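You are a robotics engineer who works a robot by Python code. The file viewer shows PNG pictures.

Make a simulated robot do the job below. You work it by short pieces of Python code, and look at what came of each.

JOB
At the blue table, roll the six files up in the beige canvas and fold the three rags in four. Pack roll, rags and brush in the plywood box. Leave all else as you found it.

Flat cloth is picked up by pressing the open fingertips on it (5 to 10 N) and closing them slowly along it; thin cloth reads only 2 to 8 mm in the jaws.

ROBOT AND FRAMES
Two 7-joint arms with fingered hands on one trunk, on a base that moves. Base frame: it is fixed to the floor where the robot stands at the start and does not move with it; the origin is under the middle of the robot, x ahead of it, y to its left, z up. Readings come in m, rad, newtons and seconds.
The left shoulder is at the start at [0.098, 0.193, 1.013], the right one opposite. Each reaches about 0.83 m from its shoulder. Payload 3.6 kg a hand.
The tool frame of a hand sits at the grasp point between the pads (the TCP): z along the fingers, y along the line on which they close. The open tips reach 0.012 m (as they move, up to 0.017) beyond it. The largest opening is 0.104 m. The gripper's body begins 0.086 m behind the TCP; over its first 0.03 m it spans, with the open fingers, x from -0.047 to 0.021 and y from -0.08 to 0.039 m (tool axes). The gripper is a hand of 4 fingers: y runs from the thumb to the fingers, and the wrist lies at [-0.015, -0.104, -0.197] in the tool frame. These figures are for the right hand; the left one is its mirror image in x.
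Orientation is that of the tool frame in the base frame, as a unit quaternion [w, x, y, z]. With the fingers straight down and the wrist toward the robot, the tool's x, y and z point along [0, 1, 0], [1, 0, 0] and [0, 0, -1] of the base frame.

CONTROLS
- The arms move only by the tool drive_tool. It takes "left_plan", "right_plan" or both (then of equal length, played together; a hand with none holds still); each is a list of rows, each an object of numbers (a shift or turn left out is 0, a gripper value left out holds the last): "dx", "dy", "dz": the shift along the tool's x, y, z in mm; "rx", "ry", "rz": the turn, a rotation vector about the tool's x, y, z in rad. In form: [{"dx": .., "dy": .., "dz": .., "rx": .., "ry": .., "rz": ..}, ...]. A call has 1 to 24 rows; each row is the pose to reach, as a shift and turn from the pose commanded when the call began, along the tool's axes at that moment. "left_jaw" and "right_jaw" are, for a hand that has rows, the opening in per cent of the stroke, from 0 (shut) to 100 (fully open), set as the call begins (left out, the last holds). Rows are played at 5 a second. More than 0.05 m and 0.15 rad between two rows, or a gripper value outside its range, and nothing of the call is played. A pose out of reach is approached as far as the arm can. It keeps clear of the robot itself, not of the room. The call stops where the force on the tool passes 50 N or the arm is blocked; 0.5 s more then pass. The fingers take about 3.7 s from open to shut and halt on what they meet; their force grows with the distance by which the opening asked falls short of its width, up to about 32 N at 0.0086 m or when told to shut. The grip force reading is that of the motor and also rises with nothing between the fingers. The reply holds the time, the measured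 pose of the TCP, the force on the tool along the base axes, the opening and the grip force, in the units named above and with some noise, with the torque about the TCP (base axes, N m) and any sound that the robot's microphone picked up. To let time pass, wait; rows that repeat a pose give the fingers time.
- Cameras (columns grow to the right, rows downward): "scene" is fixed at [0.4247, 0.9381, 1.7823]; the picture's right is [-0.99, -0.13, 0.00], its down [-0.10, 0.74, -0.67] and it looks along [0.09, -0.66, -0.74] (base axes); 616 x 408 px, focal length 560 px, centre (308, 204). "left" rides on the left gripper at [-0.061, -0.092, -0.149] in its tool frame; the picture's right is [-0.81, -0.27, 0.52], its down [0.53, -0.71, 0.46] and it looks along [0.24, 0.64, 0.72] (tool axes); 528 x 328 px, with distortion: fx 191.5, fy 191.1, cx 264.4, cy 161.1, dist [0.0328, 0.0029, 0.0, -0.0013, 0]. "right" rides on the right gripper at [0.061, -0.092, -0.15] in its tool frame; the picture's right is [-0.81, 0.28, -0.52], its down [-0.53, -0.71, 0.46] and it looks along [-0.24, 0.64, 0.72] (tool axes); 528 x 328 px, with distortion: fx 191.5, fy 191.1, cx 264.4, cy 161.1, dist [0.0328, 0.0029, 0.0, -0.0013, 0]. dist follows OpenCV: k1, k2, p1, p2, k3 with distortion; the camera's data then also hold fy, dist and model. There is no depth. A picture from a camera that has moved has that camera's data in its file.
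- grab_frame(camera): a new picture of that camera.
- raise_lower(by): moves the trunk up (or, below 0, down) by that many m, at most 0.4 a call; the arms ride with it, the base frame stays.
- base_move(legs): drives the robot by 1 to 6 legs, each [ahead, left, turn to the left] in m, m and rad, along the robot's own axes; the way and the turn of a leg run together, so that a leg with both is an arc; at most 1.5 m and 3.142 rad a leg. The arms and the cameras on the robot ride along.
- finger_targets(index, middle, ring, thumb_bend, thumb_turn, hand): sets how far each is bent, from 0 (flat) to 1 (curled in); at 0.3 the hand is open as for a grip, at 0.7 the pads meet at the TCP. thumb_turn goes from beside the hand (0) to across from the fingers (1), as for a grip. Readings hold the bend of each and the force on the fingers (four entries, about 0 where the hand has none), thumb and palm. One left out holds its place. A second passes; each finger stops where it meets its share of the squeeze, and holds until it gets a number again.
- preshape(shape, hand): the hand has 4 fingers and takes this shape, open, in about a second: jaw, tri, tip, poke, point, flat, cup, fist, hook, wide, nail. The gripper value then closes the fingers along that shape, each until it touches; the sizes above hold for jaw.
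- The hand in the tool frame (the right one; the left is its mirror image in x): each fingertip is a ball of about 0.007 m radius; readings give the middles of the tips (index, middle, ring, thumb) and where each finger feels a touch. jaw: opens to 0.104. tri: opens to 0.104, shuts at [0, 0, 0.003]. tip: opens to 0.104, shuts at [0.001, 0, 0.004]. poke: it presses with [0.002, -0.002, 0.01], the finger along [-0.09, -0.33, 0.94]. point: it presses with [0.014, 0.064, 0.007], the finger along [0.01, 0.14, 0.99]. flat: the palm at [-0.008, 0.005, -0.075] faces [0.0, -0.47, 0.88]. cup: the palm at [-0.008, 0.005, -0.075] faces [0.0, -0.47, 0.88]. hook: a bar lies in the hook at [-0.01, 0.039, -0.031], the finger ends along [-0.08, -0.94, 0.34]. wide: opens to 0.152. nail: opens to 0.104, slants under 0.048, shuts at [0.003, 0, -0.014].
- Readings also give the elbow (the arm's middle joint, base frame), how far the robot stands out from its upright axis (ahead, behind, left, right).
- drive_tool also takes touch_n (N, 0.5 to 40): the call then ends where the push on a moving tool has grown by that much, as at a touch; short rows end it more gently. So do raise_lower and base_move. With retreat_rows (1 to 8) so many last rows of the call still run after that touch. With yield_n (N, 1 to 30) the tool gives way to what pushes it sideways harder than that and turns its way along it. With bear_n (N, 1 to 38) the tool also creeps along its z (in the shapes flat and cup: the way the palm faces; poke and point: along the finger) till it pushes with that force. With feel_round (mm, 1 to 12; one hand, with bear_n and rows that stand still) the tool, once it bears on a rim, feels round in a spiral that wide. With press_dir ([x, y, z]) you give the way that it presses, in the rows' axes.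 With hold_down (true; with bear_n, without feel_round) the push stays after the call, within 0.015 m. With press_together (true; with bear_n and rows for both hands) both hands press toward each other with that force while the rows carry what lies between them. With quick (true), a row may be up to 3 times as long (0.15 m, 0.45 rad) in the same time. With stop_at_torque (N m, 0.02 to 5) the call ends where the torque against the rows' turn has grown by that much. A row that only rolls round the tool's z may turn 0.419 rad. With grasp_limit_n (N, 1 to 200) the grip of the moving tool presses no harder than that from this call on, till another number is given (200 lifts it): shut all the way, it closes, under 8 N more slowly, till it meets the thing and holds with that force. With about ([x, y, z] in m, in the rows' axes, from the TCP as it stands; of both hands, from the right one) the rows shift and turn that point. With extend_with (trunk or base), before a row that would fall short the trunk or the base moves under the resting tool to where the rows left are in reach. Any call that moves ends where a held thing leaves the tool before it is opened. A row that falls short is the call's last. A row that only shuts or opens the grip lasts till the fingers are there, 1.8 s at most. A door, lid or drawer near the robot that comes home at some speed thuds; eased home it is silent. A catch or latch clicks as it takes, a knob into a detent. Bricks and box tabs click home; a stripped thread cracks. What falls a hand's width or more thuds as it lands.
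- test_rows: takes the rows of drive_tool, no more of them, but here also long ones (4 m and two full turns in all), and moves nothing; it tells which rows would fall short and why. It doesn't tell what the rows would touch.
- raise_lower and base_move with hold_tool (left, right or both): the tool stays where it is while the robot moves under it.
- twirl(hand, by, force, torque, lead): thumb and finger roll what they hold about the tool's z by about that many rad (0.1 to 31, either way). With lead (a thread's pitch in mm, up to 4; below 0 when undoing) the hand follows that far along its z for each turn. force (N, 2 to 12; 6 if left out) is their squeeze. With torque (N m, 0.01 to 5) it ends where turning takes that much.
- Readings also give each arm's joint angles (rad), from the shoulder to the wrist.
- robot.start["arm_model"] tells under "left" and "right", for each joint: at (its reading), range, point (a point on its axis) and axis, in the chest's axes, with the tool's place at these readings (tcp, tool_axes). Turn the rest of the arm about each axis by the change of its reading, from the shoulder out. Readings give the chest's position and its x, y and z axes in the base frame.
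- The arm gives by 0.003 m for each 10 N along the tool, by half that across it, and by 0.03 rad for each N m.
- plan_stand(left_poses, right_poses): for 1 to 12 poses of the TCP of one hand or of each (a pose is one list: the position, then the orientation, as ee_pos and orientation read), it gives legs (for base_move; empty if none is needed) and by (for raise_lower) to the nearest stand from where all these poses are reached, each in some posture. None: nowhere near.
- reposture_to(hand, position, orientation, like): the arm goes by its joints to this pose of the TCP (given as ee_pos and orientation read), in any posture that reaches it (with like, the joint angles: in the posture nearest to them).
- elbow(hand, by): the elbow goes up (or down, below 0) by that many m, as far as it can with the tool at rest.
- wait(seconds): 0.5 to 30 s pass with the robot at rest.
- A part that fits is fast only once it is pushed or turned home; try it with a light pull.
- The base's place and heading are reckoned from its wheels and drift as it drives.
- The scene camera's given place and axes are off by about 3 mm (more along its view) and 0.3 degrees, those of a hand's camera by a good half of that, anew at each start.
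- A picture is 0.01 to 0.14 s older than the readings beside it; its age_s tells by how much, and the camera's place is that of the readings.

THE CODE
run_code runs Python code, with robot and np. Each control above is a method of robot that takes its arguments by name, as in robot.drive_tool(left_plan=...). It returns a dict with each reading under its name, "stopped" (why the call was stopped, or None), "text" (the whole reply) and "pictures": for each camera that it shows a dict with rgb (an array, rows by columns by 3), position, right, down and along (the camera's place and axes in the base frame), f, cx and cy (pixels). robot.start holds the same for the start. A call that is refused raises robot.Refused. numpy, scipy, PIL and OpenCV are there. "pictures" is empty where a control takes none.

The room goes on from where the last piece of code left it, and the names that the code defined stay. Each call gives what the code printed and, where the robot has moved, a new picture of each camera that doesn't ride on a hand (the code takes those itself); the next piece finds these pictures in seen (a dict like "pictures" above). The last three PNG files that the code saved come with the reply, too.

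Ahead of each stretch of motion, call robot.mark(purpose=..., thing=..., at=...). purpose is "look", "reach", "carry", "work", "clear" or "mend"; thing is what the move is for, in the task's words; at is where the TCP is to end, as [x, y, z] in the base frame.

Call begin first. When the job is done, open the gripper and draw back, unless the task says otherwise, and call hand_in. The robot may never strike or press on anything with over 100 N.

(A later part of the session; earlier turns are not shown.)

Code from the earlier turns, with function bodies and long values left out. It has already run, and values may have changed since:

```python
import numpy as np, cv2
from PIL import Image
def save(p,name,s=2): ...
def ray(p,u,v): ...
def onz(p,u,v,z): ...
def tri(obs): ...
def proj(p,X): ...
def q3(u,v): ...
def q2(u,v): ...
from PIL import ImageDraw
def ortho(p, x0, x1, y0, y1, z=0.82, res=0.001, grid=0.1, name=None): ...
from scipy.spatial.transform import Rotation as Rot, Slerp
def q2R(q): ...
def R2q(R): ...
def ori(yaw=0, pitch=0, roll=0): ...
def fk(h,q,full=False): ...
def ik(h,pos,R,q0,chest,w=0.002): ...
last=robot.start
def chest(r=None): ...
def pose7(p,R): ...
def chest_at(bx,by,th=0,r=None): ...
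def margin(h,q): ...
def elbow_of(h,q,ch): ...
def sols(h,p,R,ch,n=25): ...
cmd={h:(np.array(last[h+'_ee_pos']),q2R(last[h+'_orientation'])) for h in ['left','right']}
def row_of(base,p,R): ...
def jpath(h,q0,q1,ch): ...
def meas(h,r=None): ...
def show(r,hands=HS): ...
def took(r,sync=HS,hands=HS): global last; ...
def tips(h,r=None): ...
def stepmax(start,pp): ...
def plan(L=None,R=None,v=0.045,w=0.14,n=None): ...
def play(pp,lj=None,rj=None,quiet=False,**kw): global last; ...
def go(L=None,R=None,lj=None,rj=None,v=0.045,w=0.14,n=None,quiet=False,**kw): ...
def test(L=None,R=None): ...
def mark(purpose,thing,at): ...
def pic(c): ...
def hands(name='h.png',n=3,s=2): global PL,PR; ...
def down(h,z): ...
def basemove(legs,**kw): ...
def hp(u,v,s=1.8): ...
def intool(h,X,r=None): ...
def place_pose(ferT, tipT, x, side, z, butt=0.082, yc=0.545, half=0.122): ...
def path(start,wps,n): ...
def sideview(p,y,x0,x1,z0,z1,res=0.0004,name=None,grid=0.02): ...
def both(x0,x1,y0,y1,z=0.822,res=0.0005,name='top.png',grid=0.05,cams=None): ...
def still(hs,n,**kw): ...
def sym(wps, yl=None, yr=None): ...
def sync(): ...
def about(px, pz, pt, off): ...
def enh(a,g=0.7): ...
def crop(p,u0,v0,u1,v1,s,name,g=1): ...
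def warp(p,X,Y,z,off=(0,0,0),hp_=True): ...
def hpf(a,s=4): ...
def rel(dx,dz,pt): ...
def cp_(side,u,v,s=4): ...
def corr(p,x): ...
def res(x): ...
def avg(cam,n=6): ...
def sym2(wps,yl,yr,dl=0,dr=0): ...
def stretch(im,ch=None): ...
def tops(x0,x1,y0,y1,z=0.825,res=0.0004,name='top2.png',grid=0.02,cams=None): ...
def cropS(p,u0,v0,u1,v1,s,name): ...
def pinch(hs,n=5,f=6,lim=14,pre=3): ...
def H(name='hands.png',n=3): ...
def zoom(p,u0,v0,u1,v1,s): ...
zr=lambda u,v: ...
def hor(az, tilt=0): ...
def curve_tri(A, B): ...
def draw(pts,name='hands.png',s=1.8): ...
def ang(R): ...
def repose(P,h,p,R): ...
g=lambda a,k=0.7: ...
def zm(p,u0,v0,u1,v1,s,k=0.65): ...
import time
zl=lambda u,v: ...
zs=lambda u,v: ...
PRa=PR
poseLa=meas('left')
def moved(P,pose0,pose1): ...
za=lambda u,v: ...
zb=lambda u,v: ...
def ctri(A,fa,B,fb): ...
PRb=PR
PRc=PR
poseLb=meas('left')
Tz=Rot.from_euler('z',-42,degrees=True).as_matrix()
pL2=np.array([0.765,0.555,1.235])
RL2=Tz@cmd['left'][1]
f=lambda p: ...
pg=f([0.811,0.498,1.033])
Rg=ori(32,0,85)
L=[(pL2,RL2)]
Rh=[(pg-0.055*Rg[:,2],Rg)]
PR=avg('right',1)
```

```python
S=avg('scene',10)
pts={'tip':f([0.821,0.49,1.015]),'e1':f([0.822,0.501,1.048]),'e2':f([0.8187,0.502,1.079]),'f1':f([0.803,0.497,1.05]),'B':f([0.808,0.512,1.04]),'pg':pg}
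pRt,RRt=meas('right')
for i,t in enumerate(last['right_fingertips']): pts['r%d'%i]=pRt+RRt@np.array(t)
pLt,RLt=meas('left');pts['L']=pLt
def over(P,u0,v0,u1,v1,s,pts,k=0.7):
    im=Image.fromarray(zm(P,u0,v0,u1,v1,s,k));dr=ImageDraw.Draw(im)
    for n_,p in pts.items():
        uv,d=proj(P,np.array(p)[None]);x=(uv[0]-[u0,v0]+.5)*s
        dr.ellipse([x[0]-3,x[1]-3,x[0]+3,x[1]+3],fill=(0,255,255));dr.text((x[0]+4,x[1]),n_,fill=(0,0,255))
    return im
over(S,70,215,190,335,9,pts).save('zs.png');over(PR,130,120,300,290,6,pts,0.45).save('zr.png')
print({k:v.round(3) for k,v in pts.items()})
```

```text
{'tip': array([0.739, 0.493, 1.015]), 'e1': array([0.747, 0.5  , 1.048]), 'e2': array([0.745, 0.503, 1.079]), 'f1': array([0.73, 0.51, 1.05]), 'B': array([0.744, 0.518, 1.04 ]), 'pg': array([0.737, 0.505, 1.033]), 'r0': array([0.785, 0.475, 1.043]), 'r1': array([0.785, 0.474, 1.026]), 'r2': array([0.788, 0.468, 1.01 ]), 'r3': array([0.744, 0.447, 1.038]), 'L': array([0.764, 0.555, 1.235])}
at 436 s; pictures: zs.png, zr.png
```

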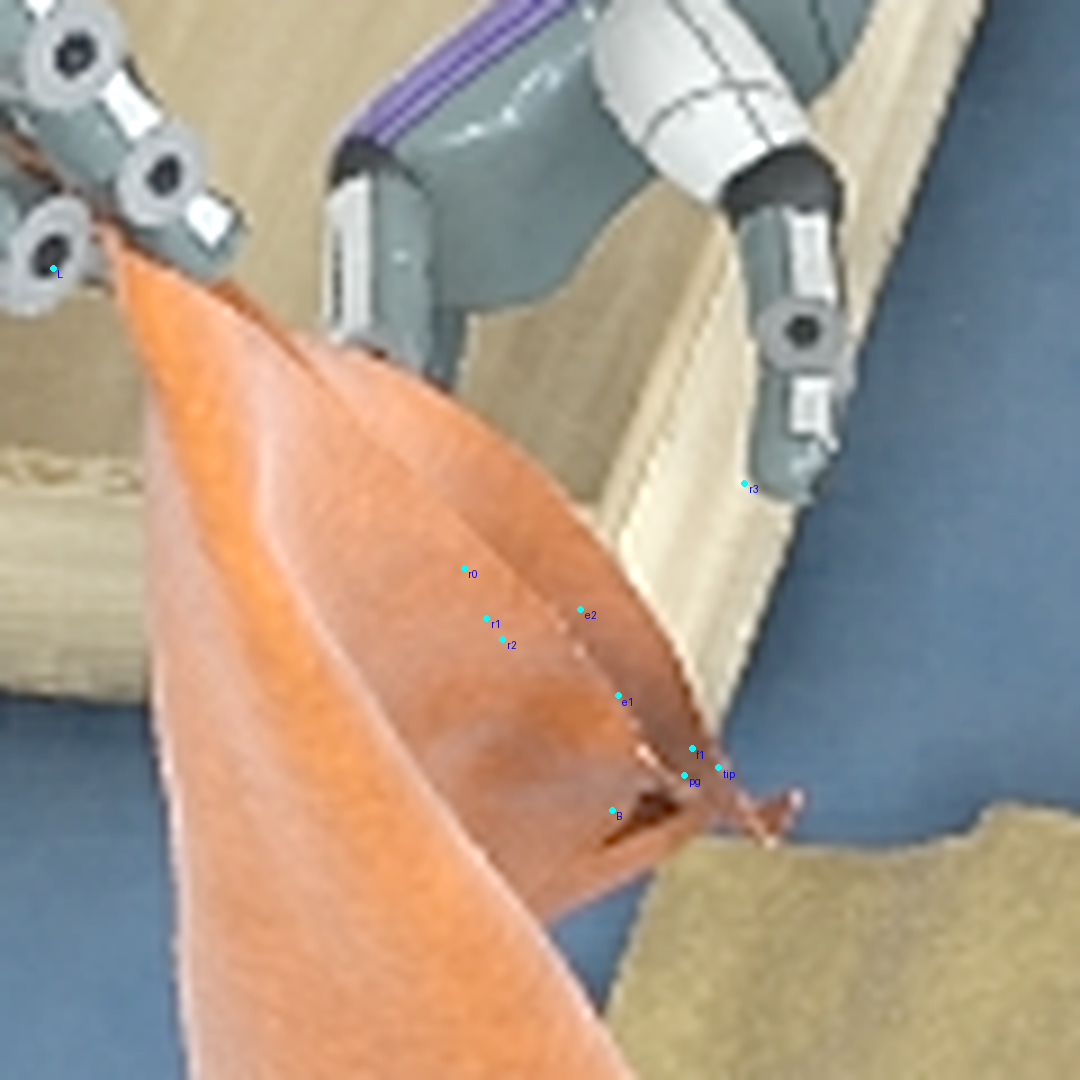

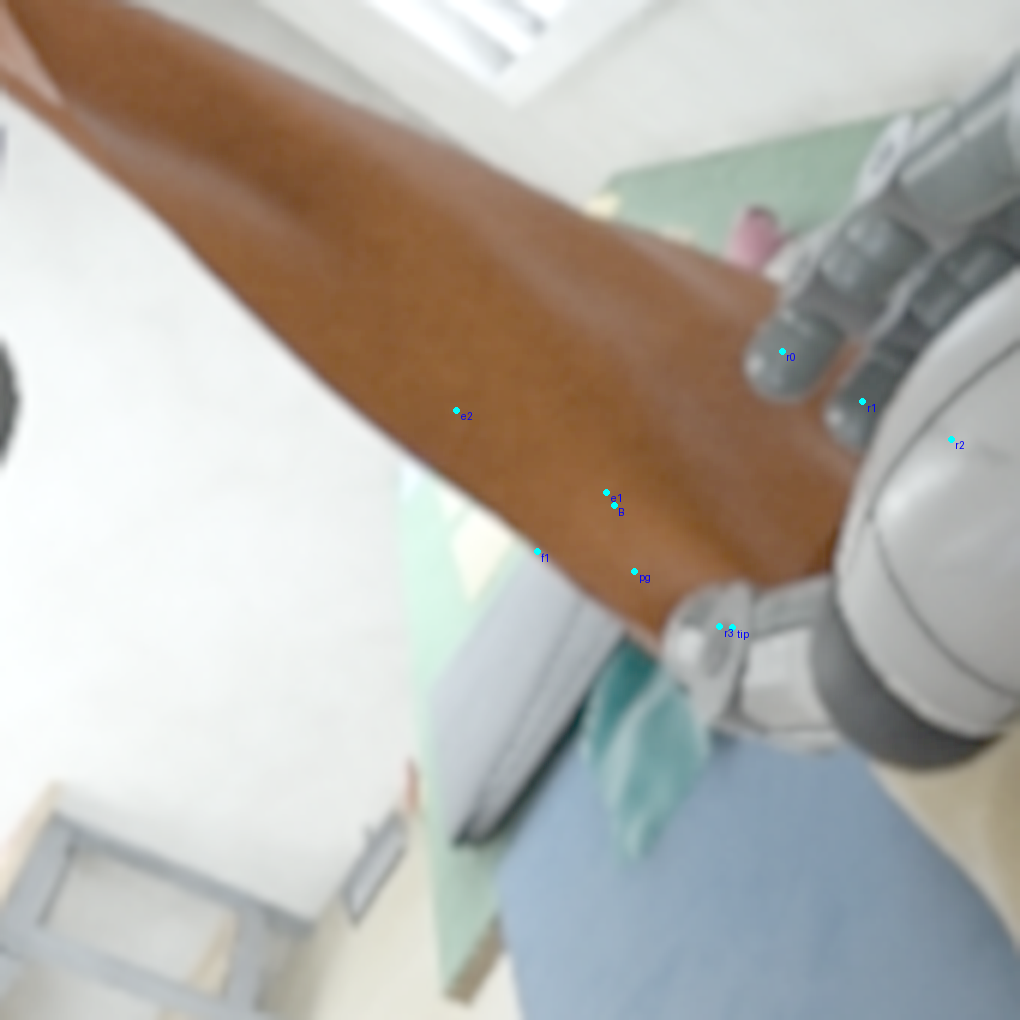

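```python
from scipy.ndimage import gaussian_filter as gf_
fr=[robot.grab_frame(camera='right')['pictures']['right']['rgb'].astype(float) for _ in range(30)]
A=np.mean(fr,0)
def loc(A,u0,v0,u1,v1,s,sg=5,k=5,ch=0):
    a=A[v0:v1,u0:u1];m=(a[...,0]>1.45*a[...,1]).astype(float)
    l=np.log(a.sum(2)+3);b=gf_(l*m,sg)/(gf_(m,sg)+1e-3)
    o=np.where(m>0,128+128*k*(gf_(l*m,0.6)/(gf_(m,0.6)+1e-3)-b),255*0+a.mean(2)*0.4)
    return Image.fromarray(o.clip(0,255).astype(np.uint8)).resize((int((u1-u0)*s),int((v1-v0)*s)),Image.BICUBIC)
loc(A,80,85,300,270,7,k=4).save('zr.png')
loc(PRc['rgb'].astype(float),0,100,270,290,6,k=3).save('zc.png')
loc(PRa['rgb'].astype(float),0,70,260,295,5,k=3).save('za.png')
```

```text
at 436 s; pictures: zr.png, zc.png, za.png
```

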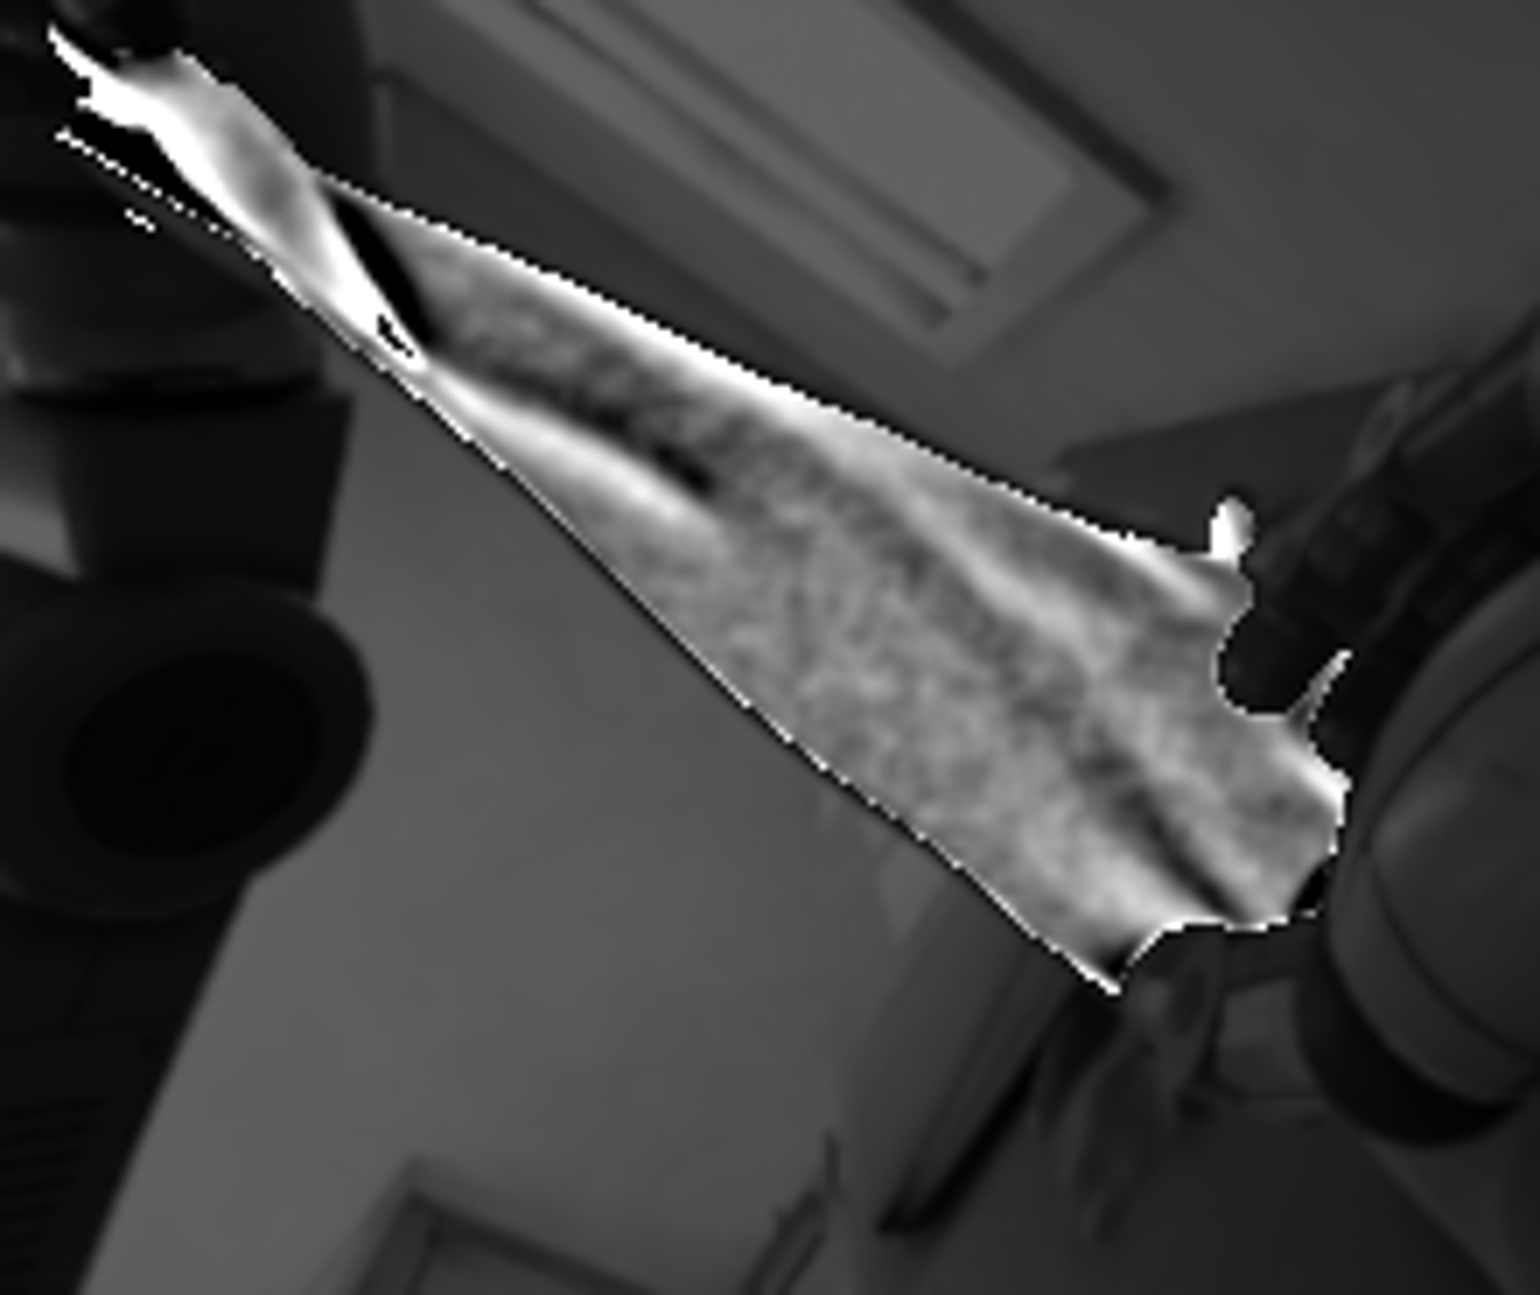

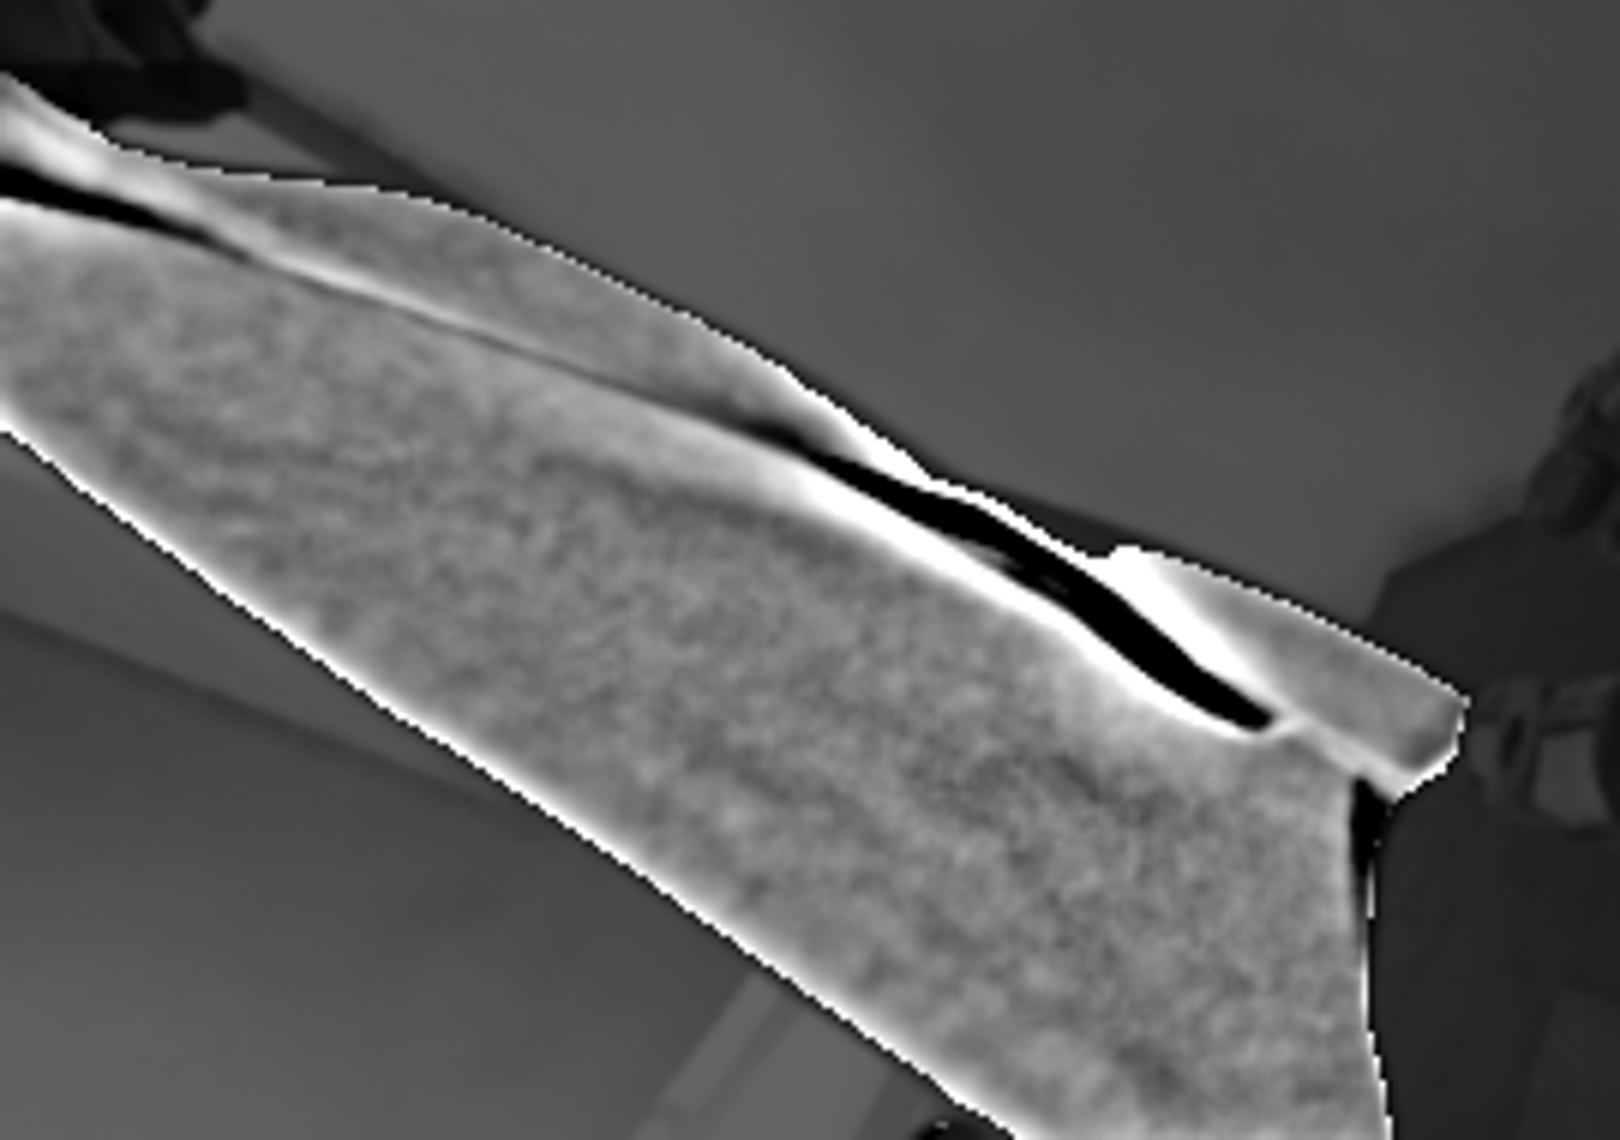

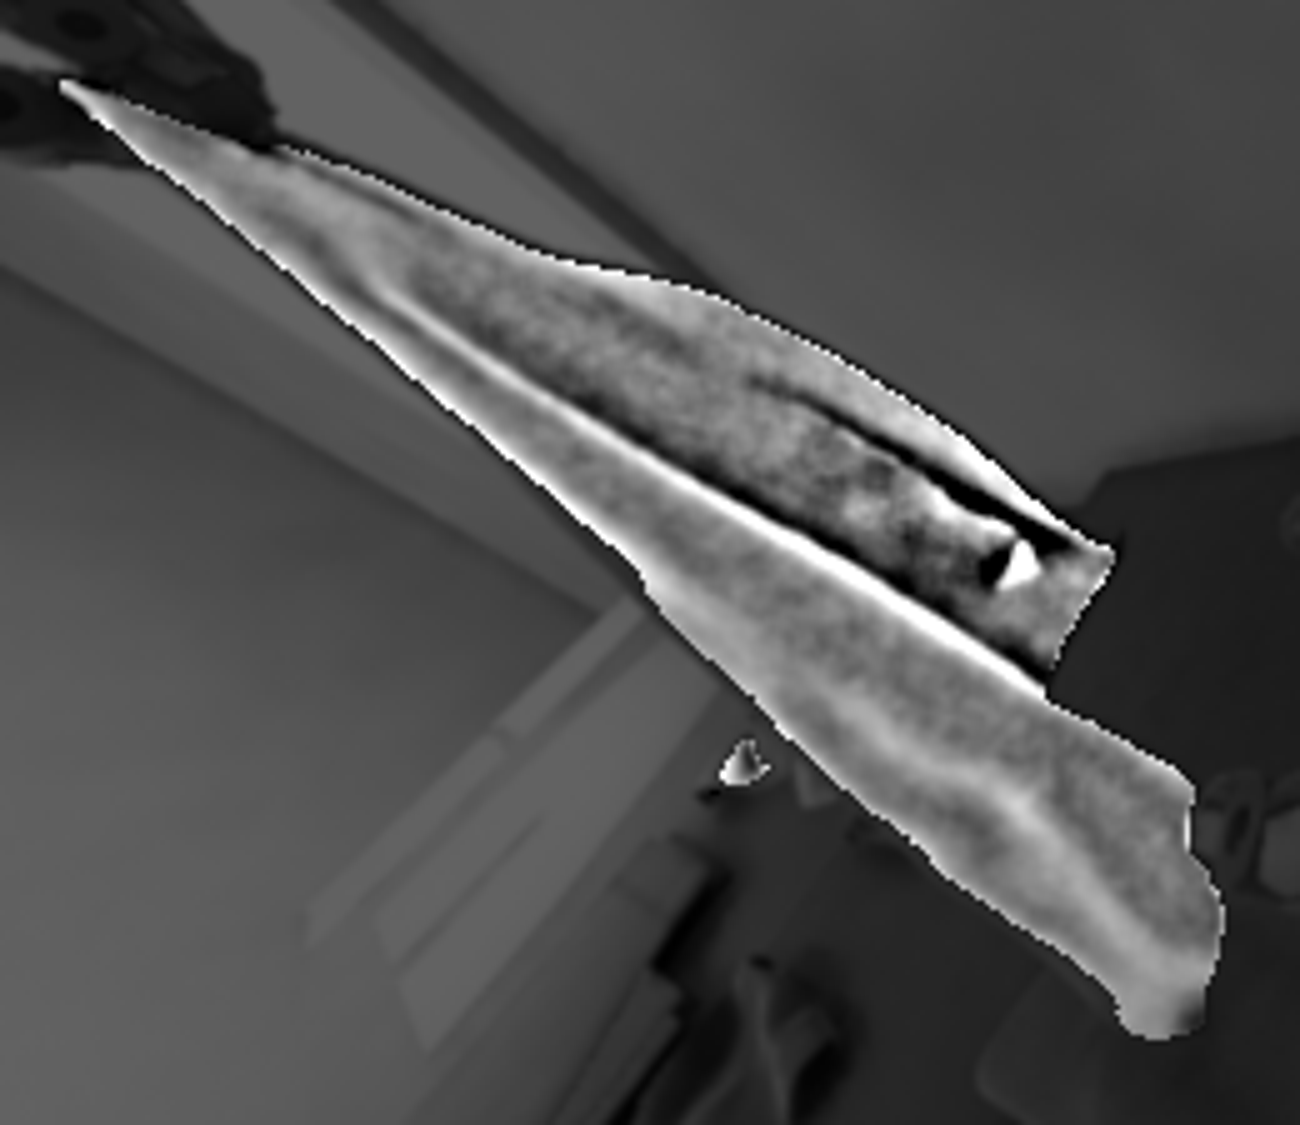

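```python
now=meas('left')
Qa=moved(PRa,poseLa,now);Qb=moved(PRb,poseLb,now);Qc=moved(PRc,poseLb,now)
Sx=dict(S);Sx['position']=np.array(S['position'])+[0.0075,0.002,0]
fa=lambda u,v:(Qa,(u+.5)/6-.5,70+(v+.5)/6-.5);fb=lambda u,v:(Qb,(u+.5)/5.5-.5,70+(v+.5)/5.5-.5)
fc=lambda u,v:(Qc,130+(u+.5)/7-.5,120+(v+.5)/7-.5);fd=lambda u,v:(PR,130+(u+.5)/7-.5,120+(v+.5)/7-.5)
fs=lambda u,v:(Sx,70+(u+.5)/9-.5,215+(v+.5)/9-.5)
print('thumb check',(proj(Sx,pts['r3'][None])[0][0]-[70,215]+.5)*9)
for nm,o in dict(c1=[fc(740,783),fs(770,845)],c2=[fc(740,783),fs(797,797)],c3=[fb(1262,712),fs(797,797)],c4=[fb(1262,712),fs(770,845)],
   c5=[fa(1347,640),fs(797,797)],c6=[fa(1347,640),fs(770,845)],c7=[fa(1335,660),fs(770,845)],c8=[fa(1335,660),fc(740,783)],c9=[fa(1347,640),fc(740,783)],B=[fa(1230,645),fc(595,700),fs(690,795)]).items():
    x,e=tri(o);print(nm,x.round(4),e,((proj(PR,x[None])[0][0]-[130,120]+.5)*7).round())
print('edge d vs scene');ctri([(0,105),(150,225),(300,370),(470,525),(620,630),(780,765)],fd,[(450,390),(550,480),(630,580),(690,700),(720,760)],fs)
print('edge d vs a');ctri([(0,105),(150,225),(300,370),(470,525),(620,630),(780,765),(830,810)],fd,[(860,355),(1000,425),(1150,520),(1240,590),(1330,652)],fa)
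print('edge d vs c');ctri([(0,105),(150,225),(300,370),(470,525),(620,630),(780,765),(830,810)],fd,[(220,440),(350,530),(480,630),(600,700),(740,780)],fc)
Image.fromarray(zm(S,125,275,175,325,20,0.7)).save('zs.png')
```

```text
thumb check [788.4178 478.8581]
c1 [0.7289 0.5126 1.0194] [0.0017, 0.0017] [770. 731.]
c2 [0.7233 0.5077 1.0248] [0.0041, 0.0041] [732. 756.]
c3 [0.7345 0.4938 1.0118] [0.0033, 0.0033] [855. 762.]
c4 [0.7404 0.4987 1.0058] [0.0055, 0.0055] [894. 737.]
c5 [0.7269 0.5017 1.0232] [0.0014, 0.0014] [760. 754.]
c6 [0.728  0.5061 1.0219] [0.006, 0.006] [764. 742.]
c7 [0.7288 0.5094 1.022 ] [0.0029, 0.0029] [762. 731.]
c8 [0.7216 0.51   1.0242] [0.0019, 0.0019] [726. 762.]
c9 [0.7154 0.5069 1.0276] [0.0018, 0.0018] [691. 793.]
B [0.737  0.5181 1.0443] [0.0026, 0.0029, 0.0007] [673. 611.]
edge d vs scene
(450, 390) [ 53. 147.] [0.7482 0.5199 1.1611] [0.0001, 0.0001]
(550, 480) [233. 306.] [0.7429 0.5127 1.1284] [0.0, 0.0]
(630, 580) [381. 444.] [0.7368 0.5113 1.0998] [0.0, 0.0]
(690, 700) [519. 559.] [0.7318 0.5152 1.0714] [0.0, 0.0]
(720, 760) [607. 621.] [0.7305 0.5154 1.0535] [0.0, 0.0]
edge d vs a
(860, 355) [105. 189.] [0.7471 0.5187 1.1522] [0.0, 0.0]
(1000, 425) [262. 333.] [0.7417 0.5123 1.123 ] [0.0, 0.0]
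(1150, 520) [458. 514.] [0.734  0.5092 1.0843] [0.0, 0.0]
(1240, 590) [604. 619.] [0.7315 0.5084 1.0557] [0.0001, 0.0001]
(1330, 652) [741. 732.] [0.7274 0.5065 1.026 ] [0.0001, 0.0001]
edge d vs c
(220, 440) [352. 418.] [0.7375 0.5151 1.1054] [0.0001, 0.0001]
(350, 530) [448. 505.] [0.7336 0.5146 1.0858] [0.0, 0.0]
(480, 630) [559. 587.] [0.7312 0.5159 1.0634] [0.0001, 0.0001]
(600, 700) [651. 656.] [0.7293 0.5147 1.0439] [0.0001, 0.0001]
(740, 780) [757. 746.] [0.7259 0.5122 1.02  ] [0.0001, 0.0001]
at 436 s; pictures: zs.png
```

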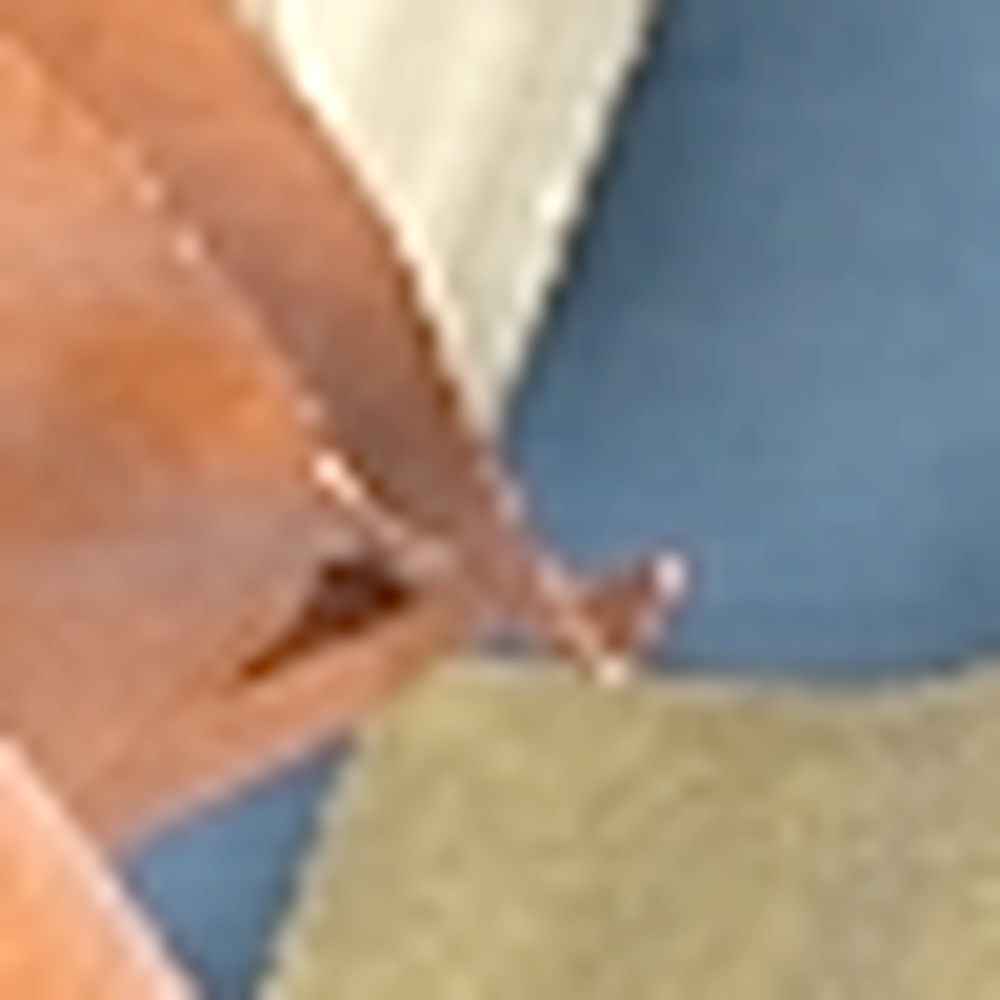

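```python
poseLd=meas('left');PRd=PR
Tz=Rot.from_euler('z',87,degrees=True).as_matrix()
pL2=np.array([0.78,0.555,1.235]);RL2=Tz@cmd['left'][1]
f=lambda p:pL2+Tz@(np.array(p)-poseLd[0])
Dc=f([0.727,0.511,1.021]);Rg=ori(-14,0,85)
L=[(pL2,RL2)];Rh=[(np.array([0.79,0.445,1.036]),ori(10,0,85)),(Dc+[0,0,0.008]-0.045*Rg[:,2],Rg)]
print(Dc,Rh[-1][0]);test(L=L,R=Rh)
mark('reach','orange rag',Dc)
r=go(L=L,R=Rh,w=0.085,rj=35)
for _ in range(3): time.sleep(2.3);PR=avg('right',1)
H(n=6)
pts={'D':Dc,'e1':f([0.731,0.514,1.06]),'e2':f([0.7375,0.513,1.10]),'B':f([0.737,0.518,1.044]),'c3':f([0.7345,0.494,1.012]),'c5':f([0.727,0.502,1.023])}
over(PR,150,130,300,280,7,pts,0.45).save('zr.png')
```

```text
[0.8219 0.5153 1.0213] [0.811  0.4718 1.0332]
every row is in reach
t 440.0 stopped: None
  left [0.7789 0.5544 1.2354] ypr [-10.3  20.2 -15.1] F [0.4, 0.5, -0.2] w 0.0 gf 28.4 ff [0.1, 0.0, 0.0, 0.1, 0.1, 0.1] q [ 2.37  0.54 -1.09  1.83  1.16 -1.45  1.15]
  right [0.8119 0.4716 1.0335] ypr [-13.9   0.1  85. ] F [0.1, 0.3, -0.3] w 0.0355 gf 0.0 ff [0.0, 0.0, 0.0, 0.1, 0.0, 0.1] q [ 0.9   0.62 -0.26  2.02  1.05 -0.63  1.31]
   left joints allow a turn about the tool's z of: [2.443, -2.269] | right joints allow a turn about the tool's z of: [2.443, -0.175] | stops so far: 1
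at 443 s; pictures: scene, hands.png, zr.png
```

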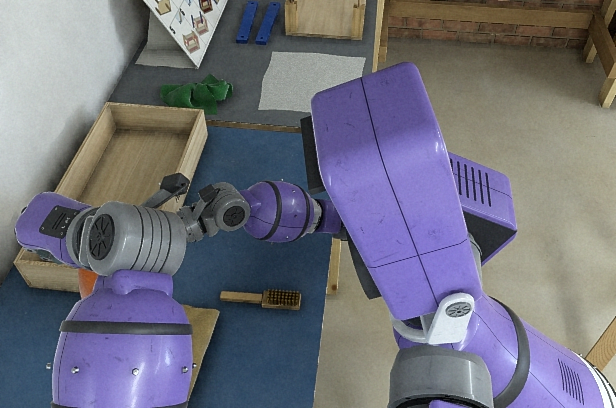

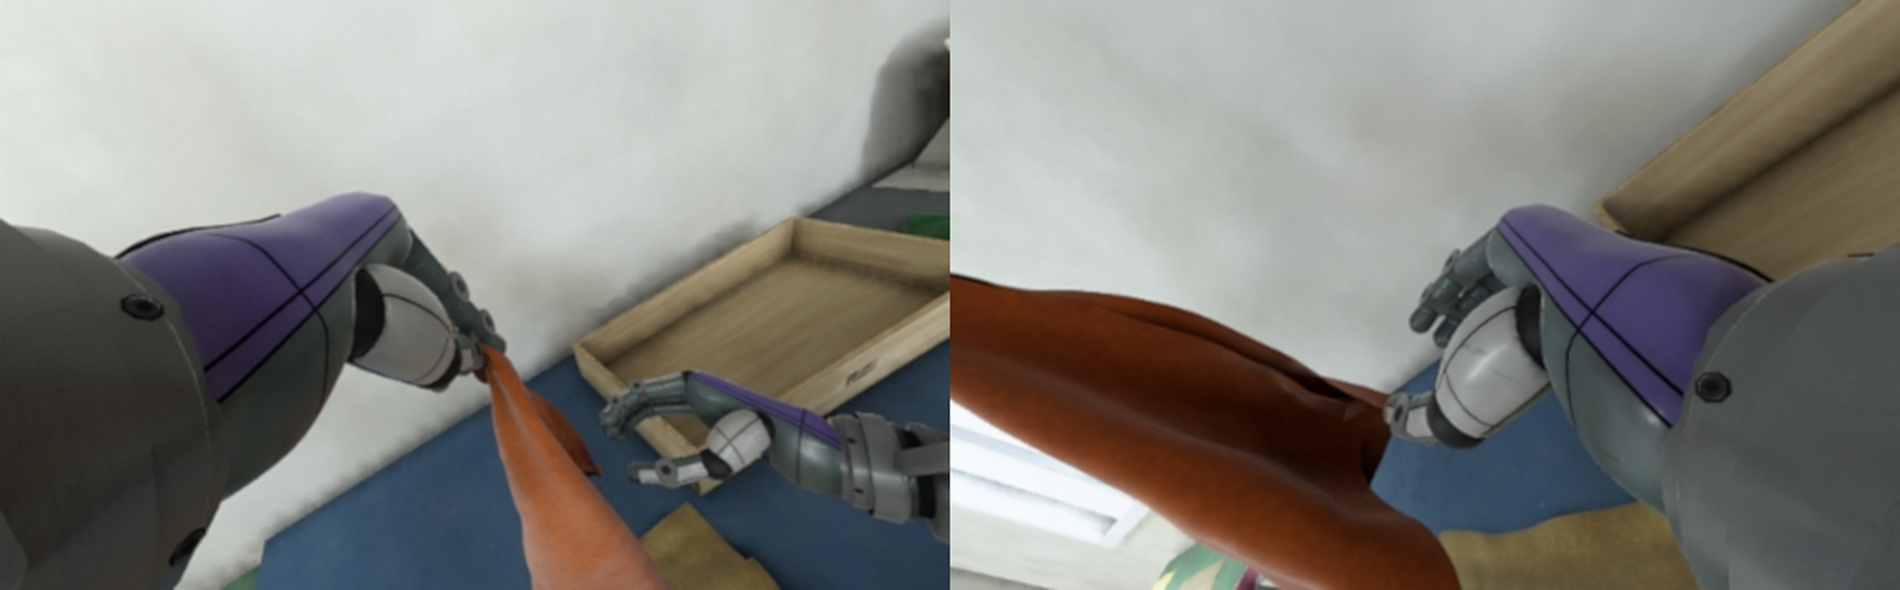

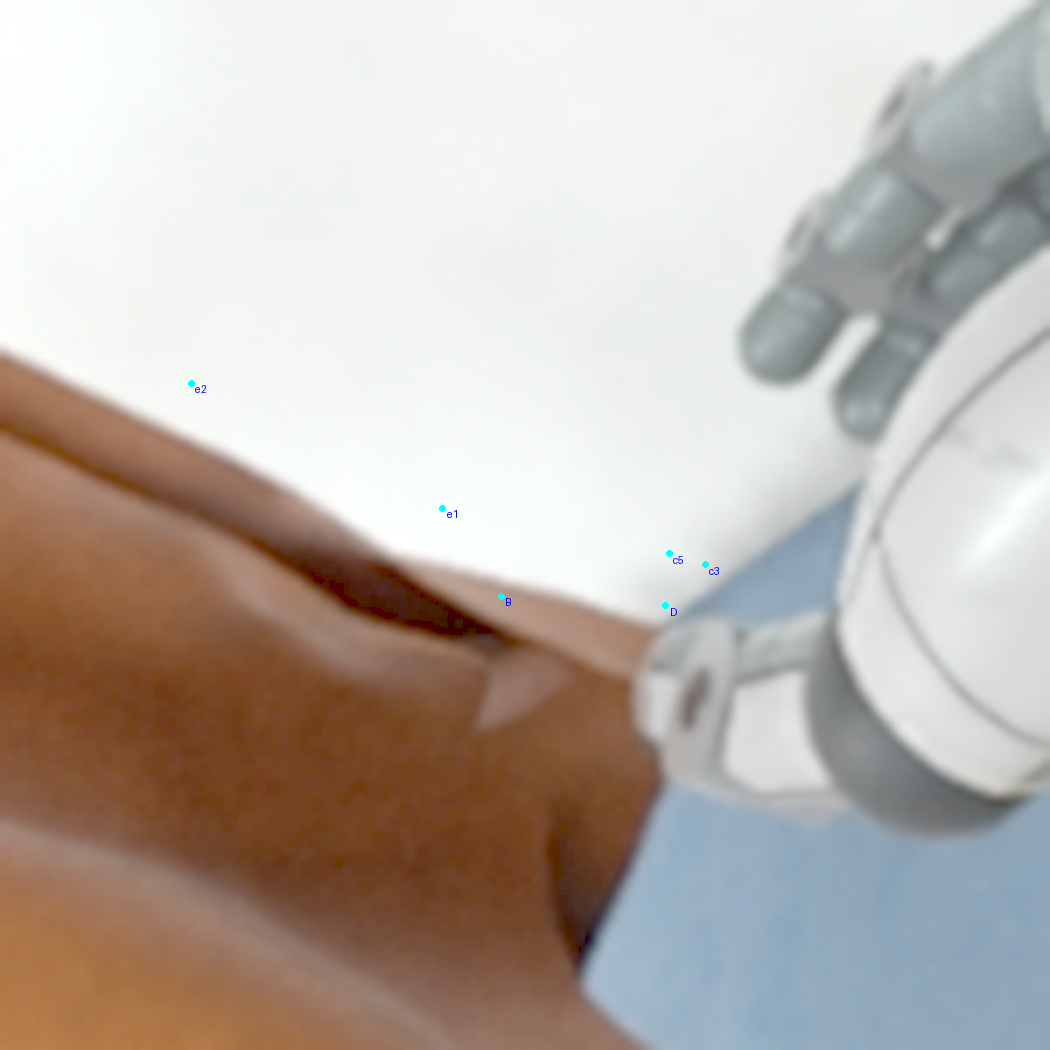

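```python
PL,PR=avg('left',12),avg('right',12)
a=zm(PL,285,205,375,285,11,0.5);b=zm(PR,190,195,270,275,11,0.45)
Image.fromarray(np.hstack([a,b])).save('zl.png')
print(last['left_fingertips'])
```

```text
[[-0.0068, 0.0024, 0.0035], [0.0131, 0.0041, 0.0046], [0.0282, -0.0003, 0.0007], [0.0034, 0.0019, 0.0007]]
at 443 s; pictures: zl.png
```

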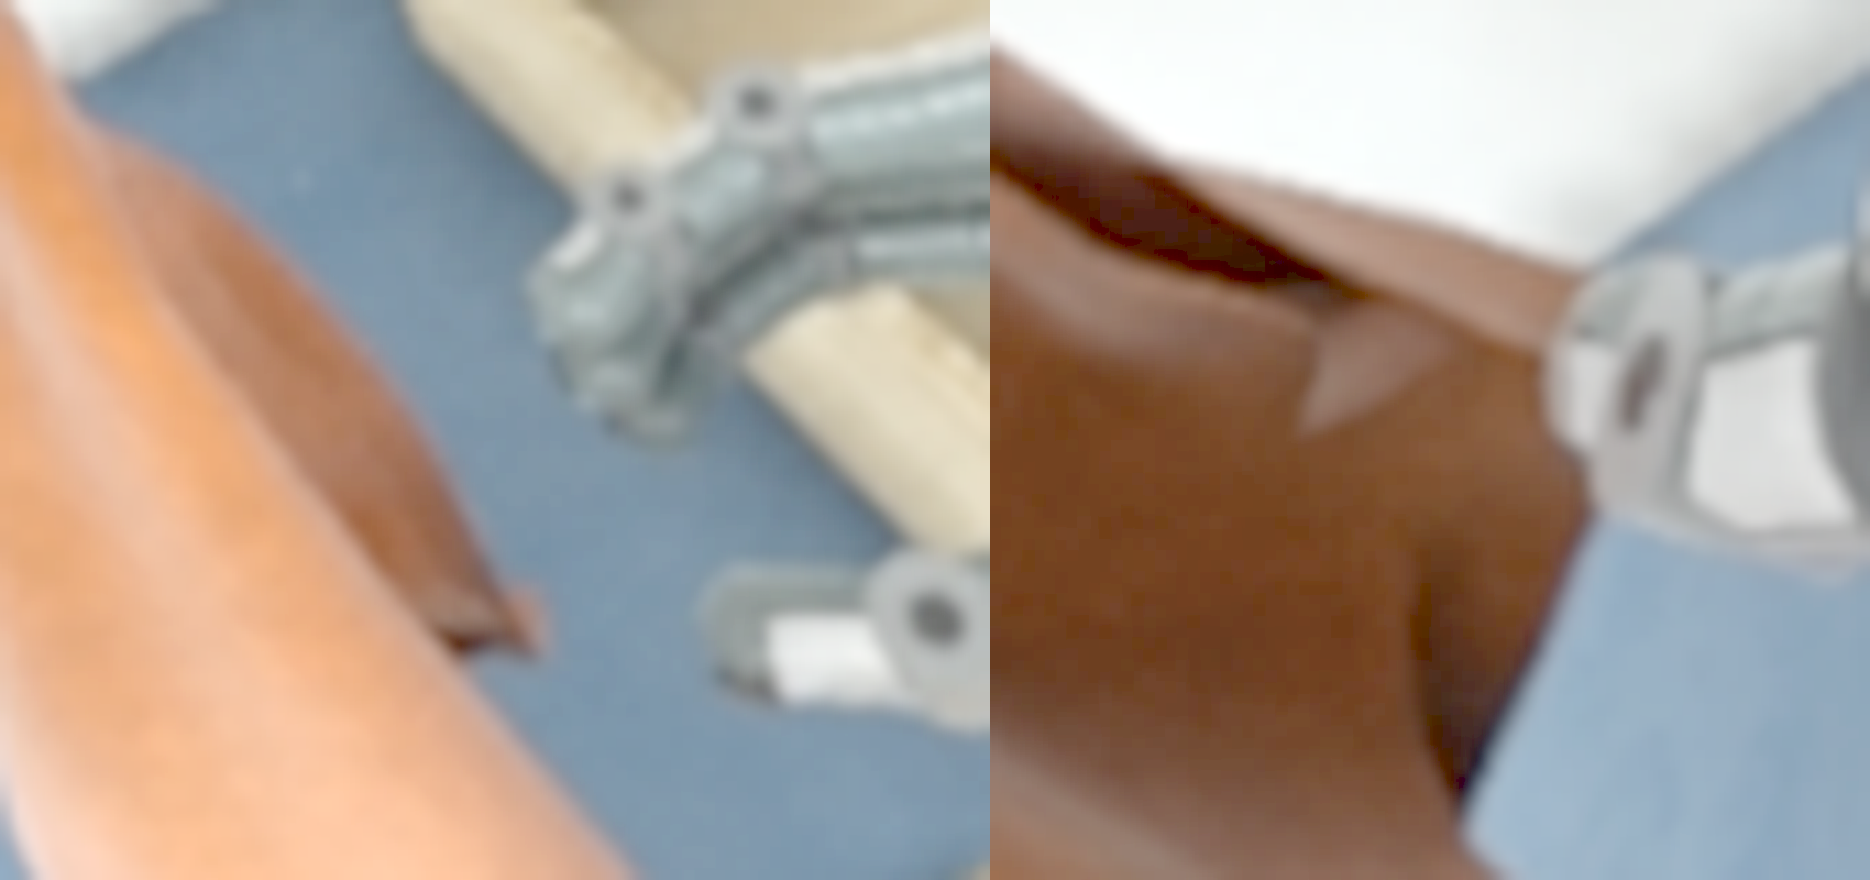

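```python
gl=lambda u,v:(PL,285+(u+.5)/11-.5,205+(v+.5)/11-.5);gr=lambda u,v:(PR,190+(u-990+.5)/11-.5,195+(v+.5)/11-.5)
ctri([(100,130),(200,195),(300,305),(410,425),(470,540),(510,615),(535,660)],gl,[(1060,90),(1170,165),(1300,260),(1400,310),(1500,345),(1560,365),(1600,380)],gr)
print('B',tri([gl(445,600),gr(1320,320)]),tri([gl(500,625),gr(1450,335)]))
ctri([(440,650),(535,660)],gl,[(1585,520),(1530,650)],gr)
for z in (1.01,1.02): print(onz(*gl(535,590),z),onz(*gl(535,660),z))
```

```text
(1060, 90) [436. 475.] [0.8034 0.5127 1.0768] [0.0, 0.0]
(1170, 165) [464. 528.] [0.802  0.5121 1.0654] [0.0001, 0.0001]
(1300, 260) [500. 597.] [0.7997 0.5114 1.0513] [0.0, 0.0]
(1400, 310) [520. 633.] [0.7998 0.5106 1.0411] [0.0, 0.0]
(1500, 345) [534. 658.] [0.8011 0.5096 1.0311] [0.0, 0.0]
(1560, 365) [535. 660.] [0.803  0.509  1.0251] [0.0009, 0.0009]
(1600, 380) [535. 660.] [0.8043 0.5087 1.021 ] [0.0016, 0.0016]
B (array([0.8032, 0.5185, 1.046 ]), [0.0028, 0.0028]) (array([0.8031, 0.5122, 1.0356]), [0.0018, 0.0018])
(1585, 520) [532. 660.] [0.7986 0.5108 1.02  ] [0.0076, 0.0076]
(1530, 650) [532. 660.] [0.7912 0.5125 1.0234] [0.0126, 0.0126]
[0.8203 0.4997 1.01  ] [0.8117 0.5063 1.01  ]
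[0.8149 0.5015 1.02  ] [0.8066 0.5078 1.02  ]
at 443 s; pictures: none, as the robot has not moved
```

```python
def onx(p,u,v,x):
    o,d=ray(p,u,v);return o+d*(x-o[0])/d[0]
for q in [(1585,520),(1530,650),(1470,810),(1410,560),(1300,435),(1450,335)]: print(q,[onx(*gr(*q),x).round(3) for x in (0.80,0.808,0.816)])
for z in (1.0,1.01,1.02): print(onz(*gl(450,655),z).round(3))
# lower edge from the earlier first view, carried along
Qa=moved(PRa,poseLa,meas('left'))
ctri([(1347,640),(1340,665),(1310,710),(1275,775),(1255,825)],lambda u,v:(Qa,(u+.5)/6-.5,70+(v+.5)/6-.5),[(490,652),(450,655)],gl)
```

```text
(1585, 520) [array([0.8  , 0.525, 1.01 ]), array([0.808, 0.538, 1.003]), array([0.816, 0.55 , 0.996])]
(1530, 650) [array([0.8  , 0.55 , 0.999]), array([0.808, 0.564, 0.991]), array([0.816, 0.579, 0.983])]
(1470, 810) [array([0.8  , 0.586, 0.982]), array([0.808, 0.602, 0.973]), array([0.816, 0.619, 0.964])]
(1410, 560) [array([0.8  , 0.546, 1.017]), array([0.808, 0.56 , 1.01 ]), array([0.816, 0.574, 1.004])]
(1300, 435) [array([0.8  , 0.536, 1.037]), array([0.808, 0.549, 1.032]), array([0.816, 0.562, 1.027])]
(1450, 335) [array([0.8  , 0.51 , 1.036]), array([0.808, 0.522, 1.031]), array([0.816, 0.533, 1.026])]
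[0.824 0.515 1.   ]
[0.819 0.517 1.01 ]
[0.814 0.518 1.02 ]
(490, 652) [1313.  705.] [0.8088 0.5132 1.0239] [0.0, 0.0]
(450, 655) [1315.  702.] [0.813  0.518  1.0211] [0.0, 0.0]
at 443 s; pictures: none, as the robot has not moved
```

```python
Rg=ori(-12,0,88);pg=np.array([0.812,0.5225,1.0235])
mark('reach','orange rag',pg)
r=go(R=[(pg-0.03*Rg[:,2],Rg),(pg,Rg)],rj=29,v=0.014)
PL,PR=avg('left',2),avg('right',2)
a=np.hstack([zm(PL,285,205,375,285,10,0.5),zm(PR,200,170,290,250,10,0.45)])
r=still(['right'],6,rj=0,grasp_limit_n=20)
print(last['right_fingertips'],last['left_fingertips']);H(n=2)
b=np.hstack([zm(PL,285,205,375,285,10,0.5),zm(PR,200,170,290,250,10,0.45)])
Image.fromarray(np.vstack([a,b])).save('z.png')
```

```text
t 444.6 stopped: None
  right [0.8131 0.523  1.0236] ypr [-12.    0.2  87.9] F [-0.1, 0.3, -0.7] w 0.0296 gf 0.0 ff [0.0, 0.0, 0.0, 0.0, 0.0, 0.0] q [ 0.92  0.48 -0.33  1.98  0.95 -0.6   1.31]
   right joints allow a turn about the tool's z of: [2.443, -0.349] | stops so far: 1
t 448.0 stopped: None
  right [0.8129 0.5228 1.0239] ypr [-12.    0.2  87.9] F [-0.2, 0.3, -0.5] w 0.0 gf 19.8 ff [0.0, 0.0, 0.0, 0.1, 0.0, 0.0] q [ 0.92  0.48 -0.33  1.99  0.95 -0.6   1.31]
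   right joints allow a turn about the tool's z of: [2.443, -0.349] | stops so far: 1
[[0.0075, 0.0025, 0.0045], [-0.0107, 0.0015, 0.0027], [-0.0282, -0.001, 0.0003], [-0.0019, -0.0044, 0.0032]] [[-0.0068, 0.0024, 0.0035], [0.0131, 0.0041, 0.0046], [0.0282, -0.0003, 0.0007], [0.0034, 0.0019, 0.0007]]
at 448 s; pictures: scene, hands.png, z.png
```

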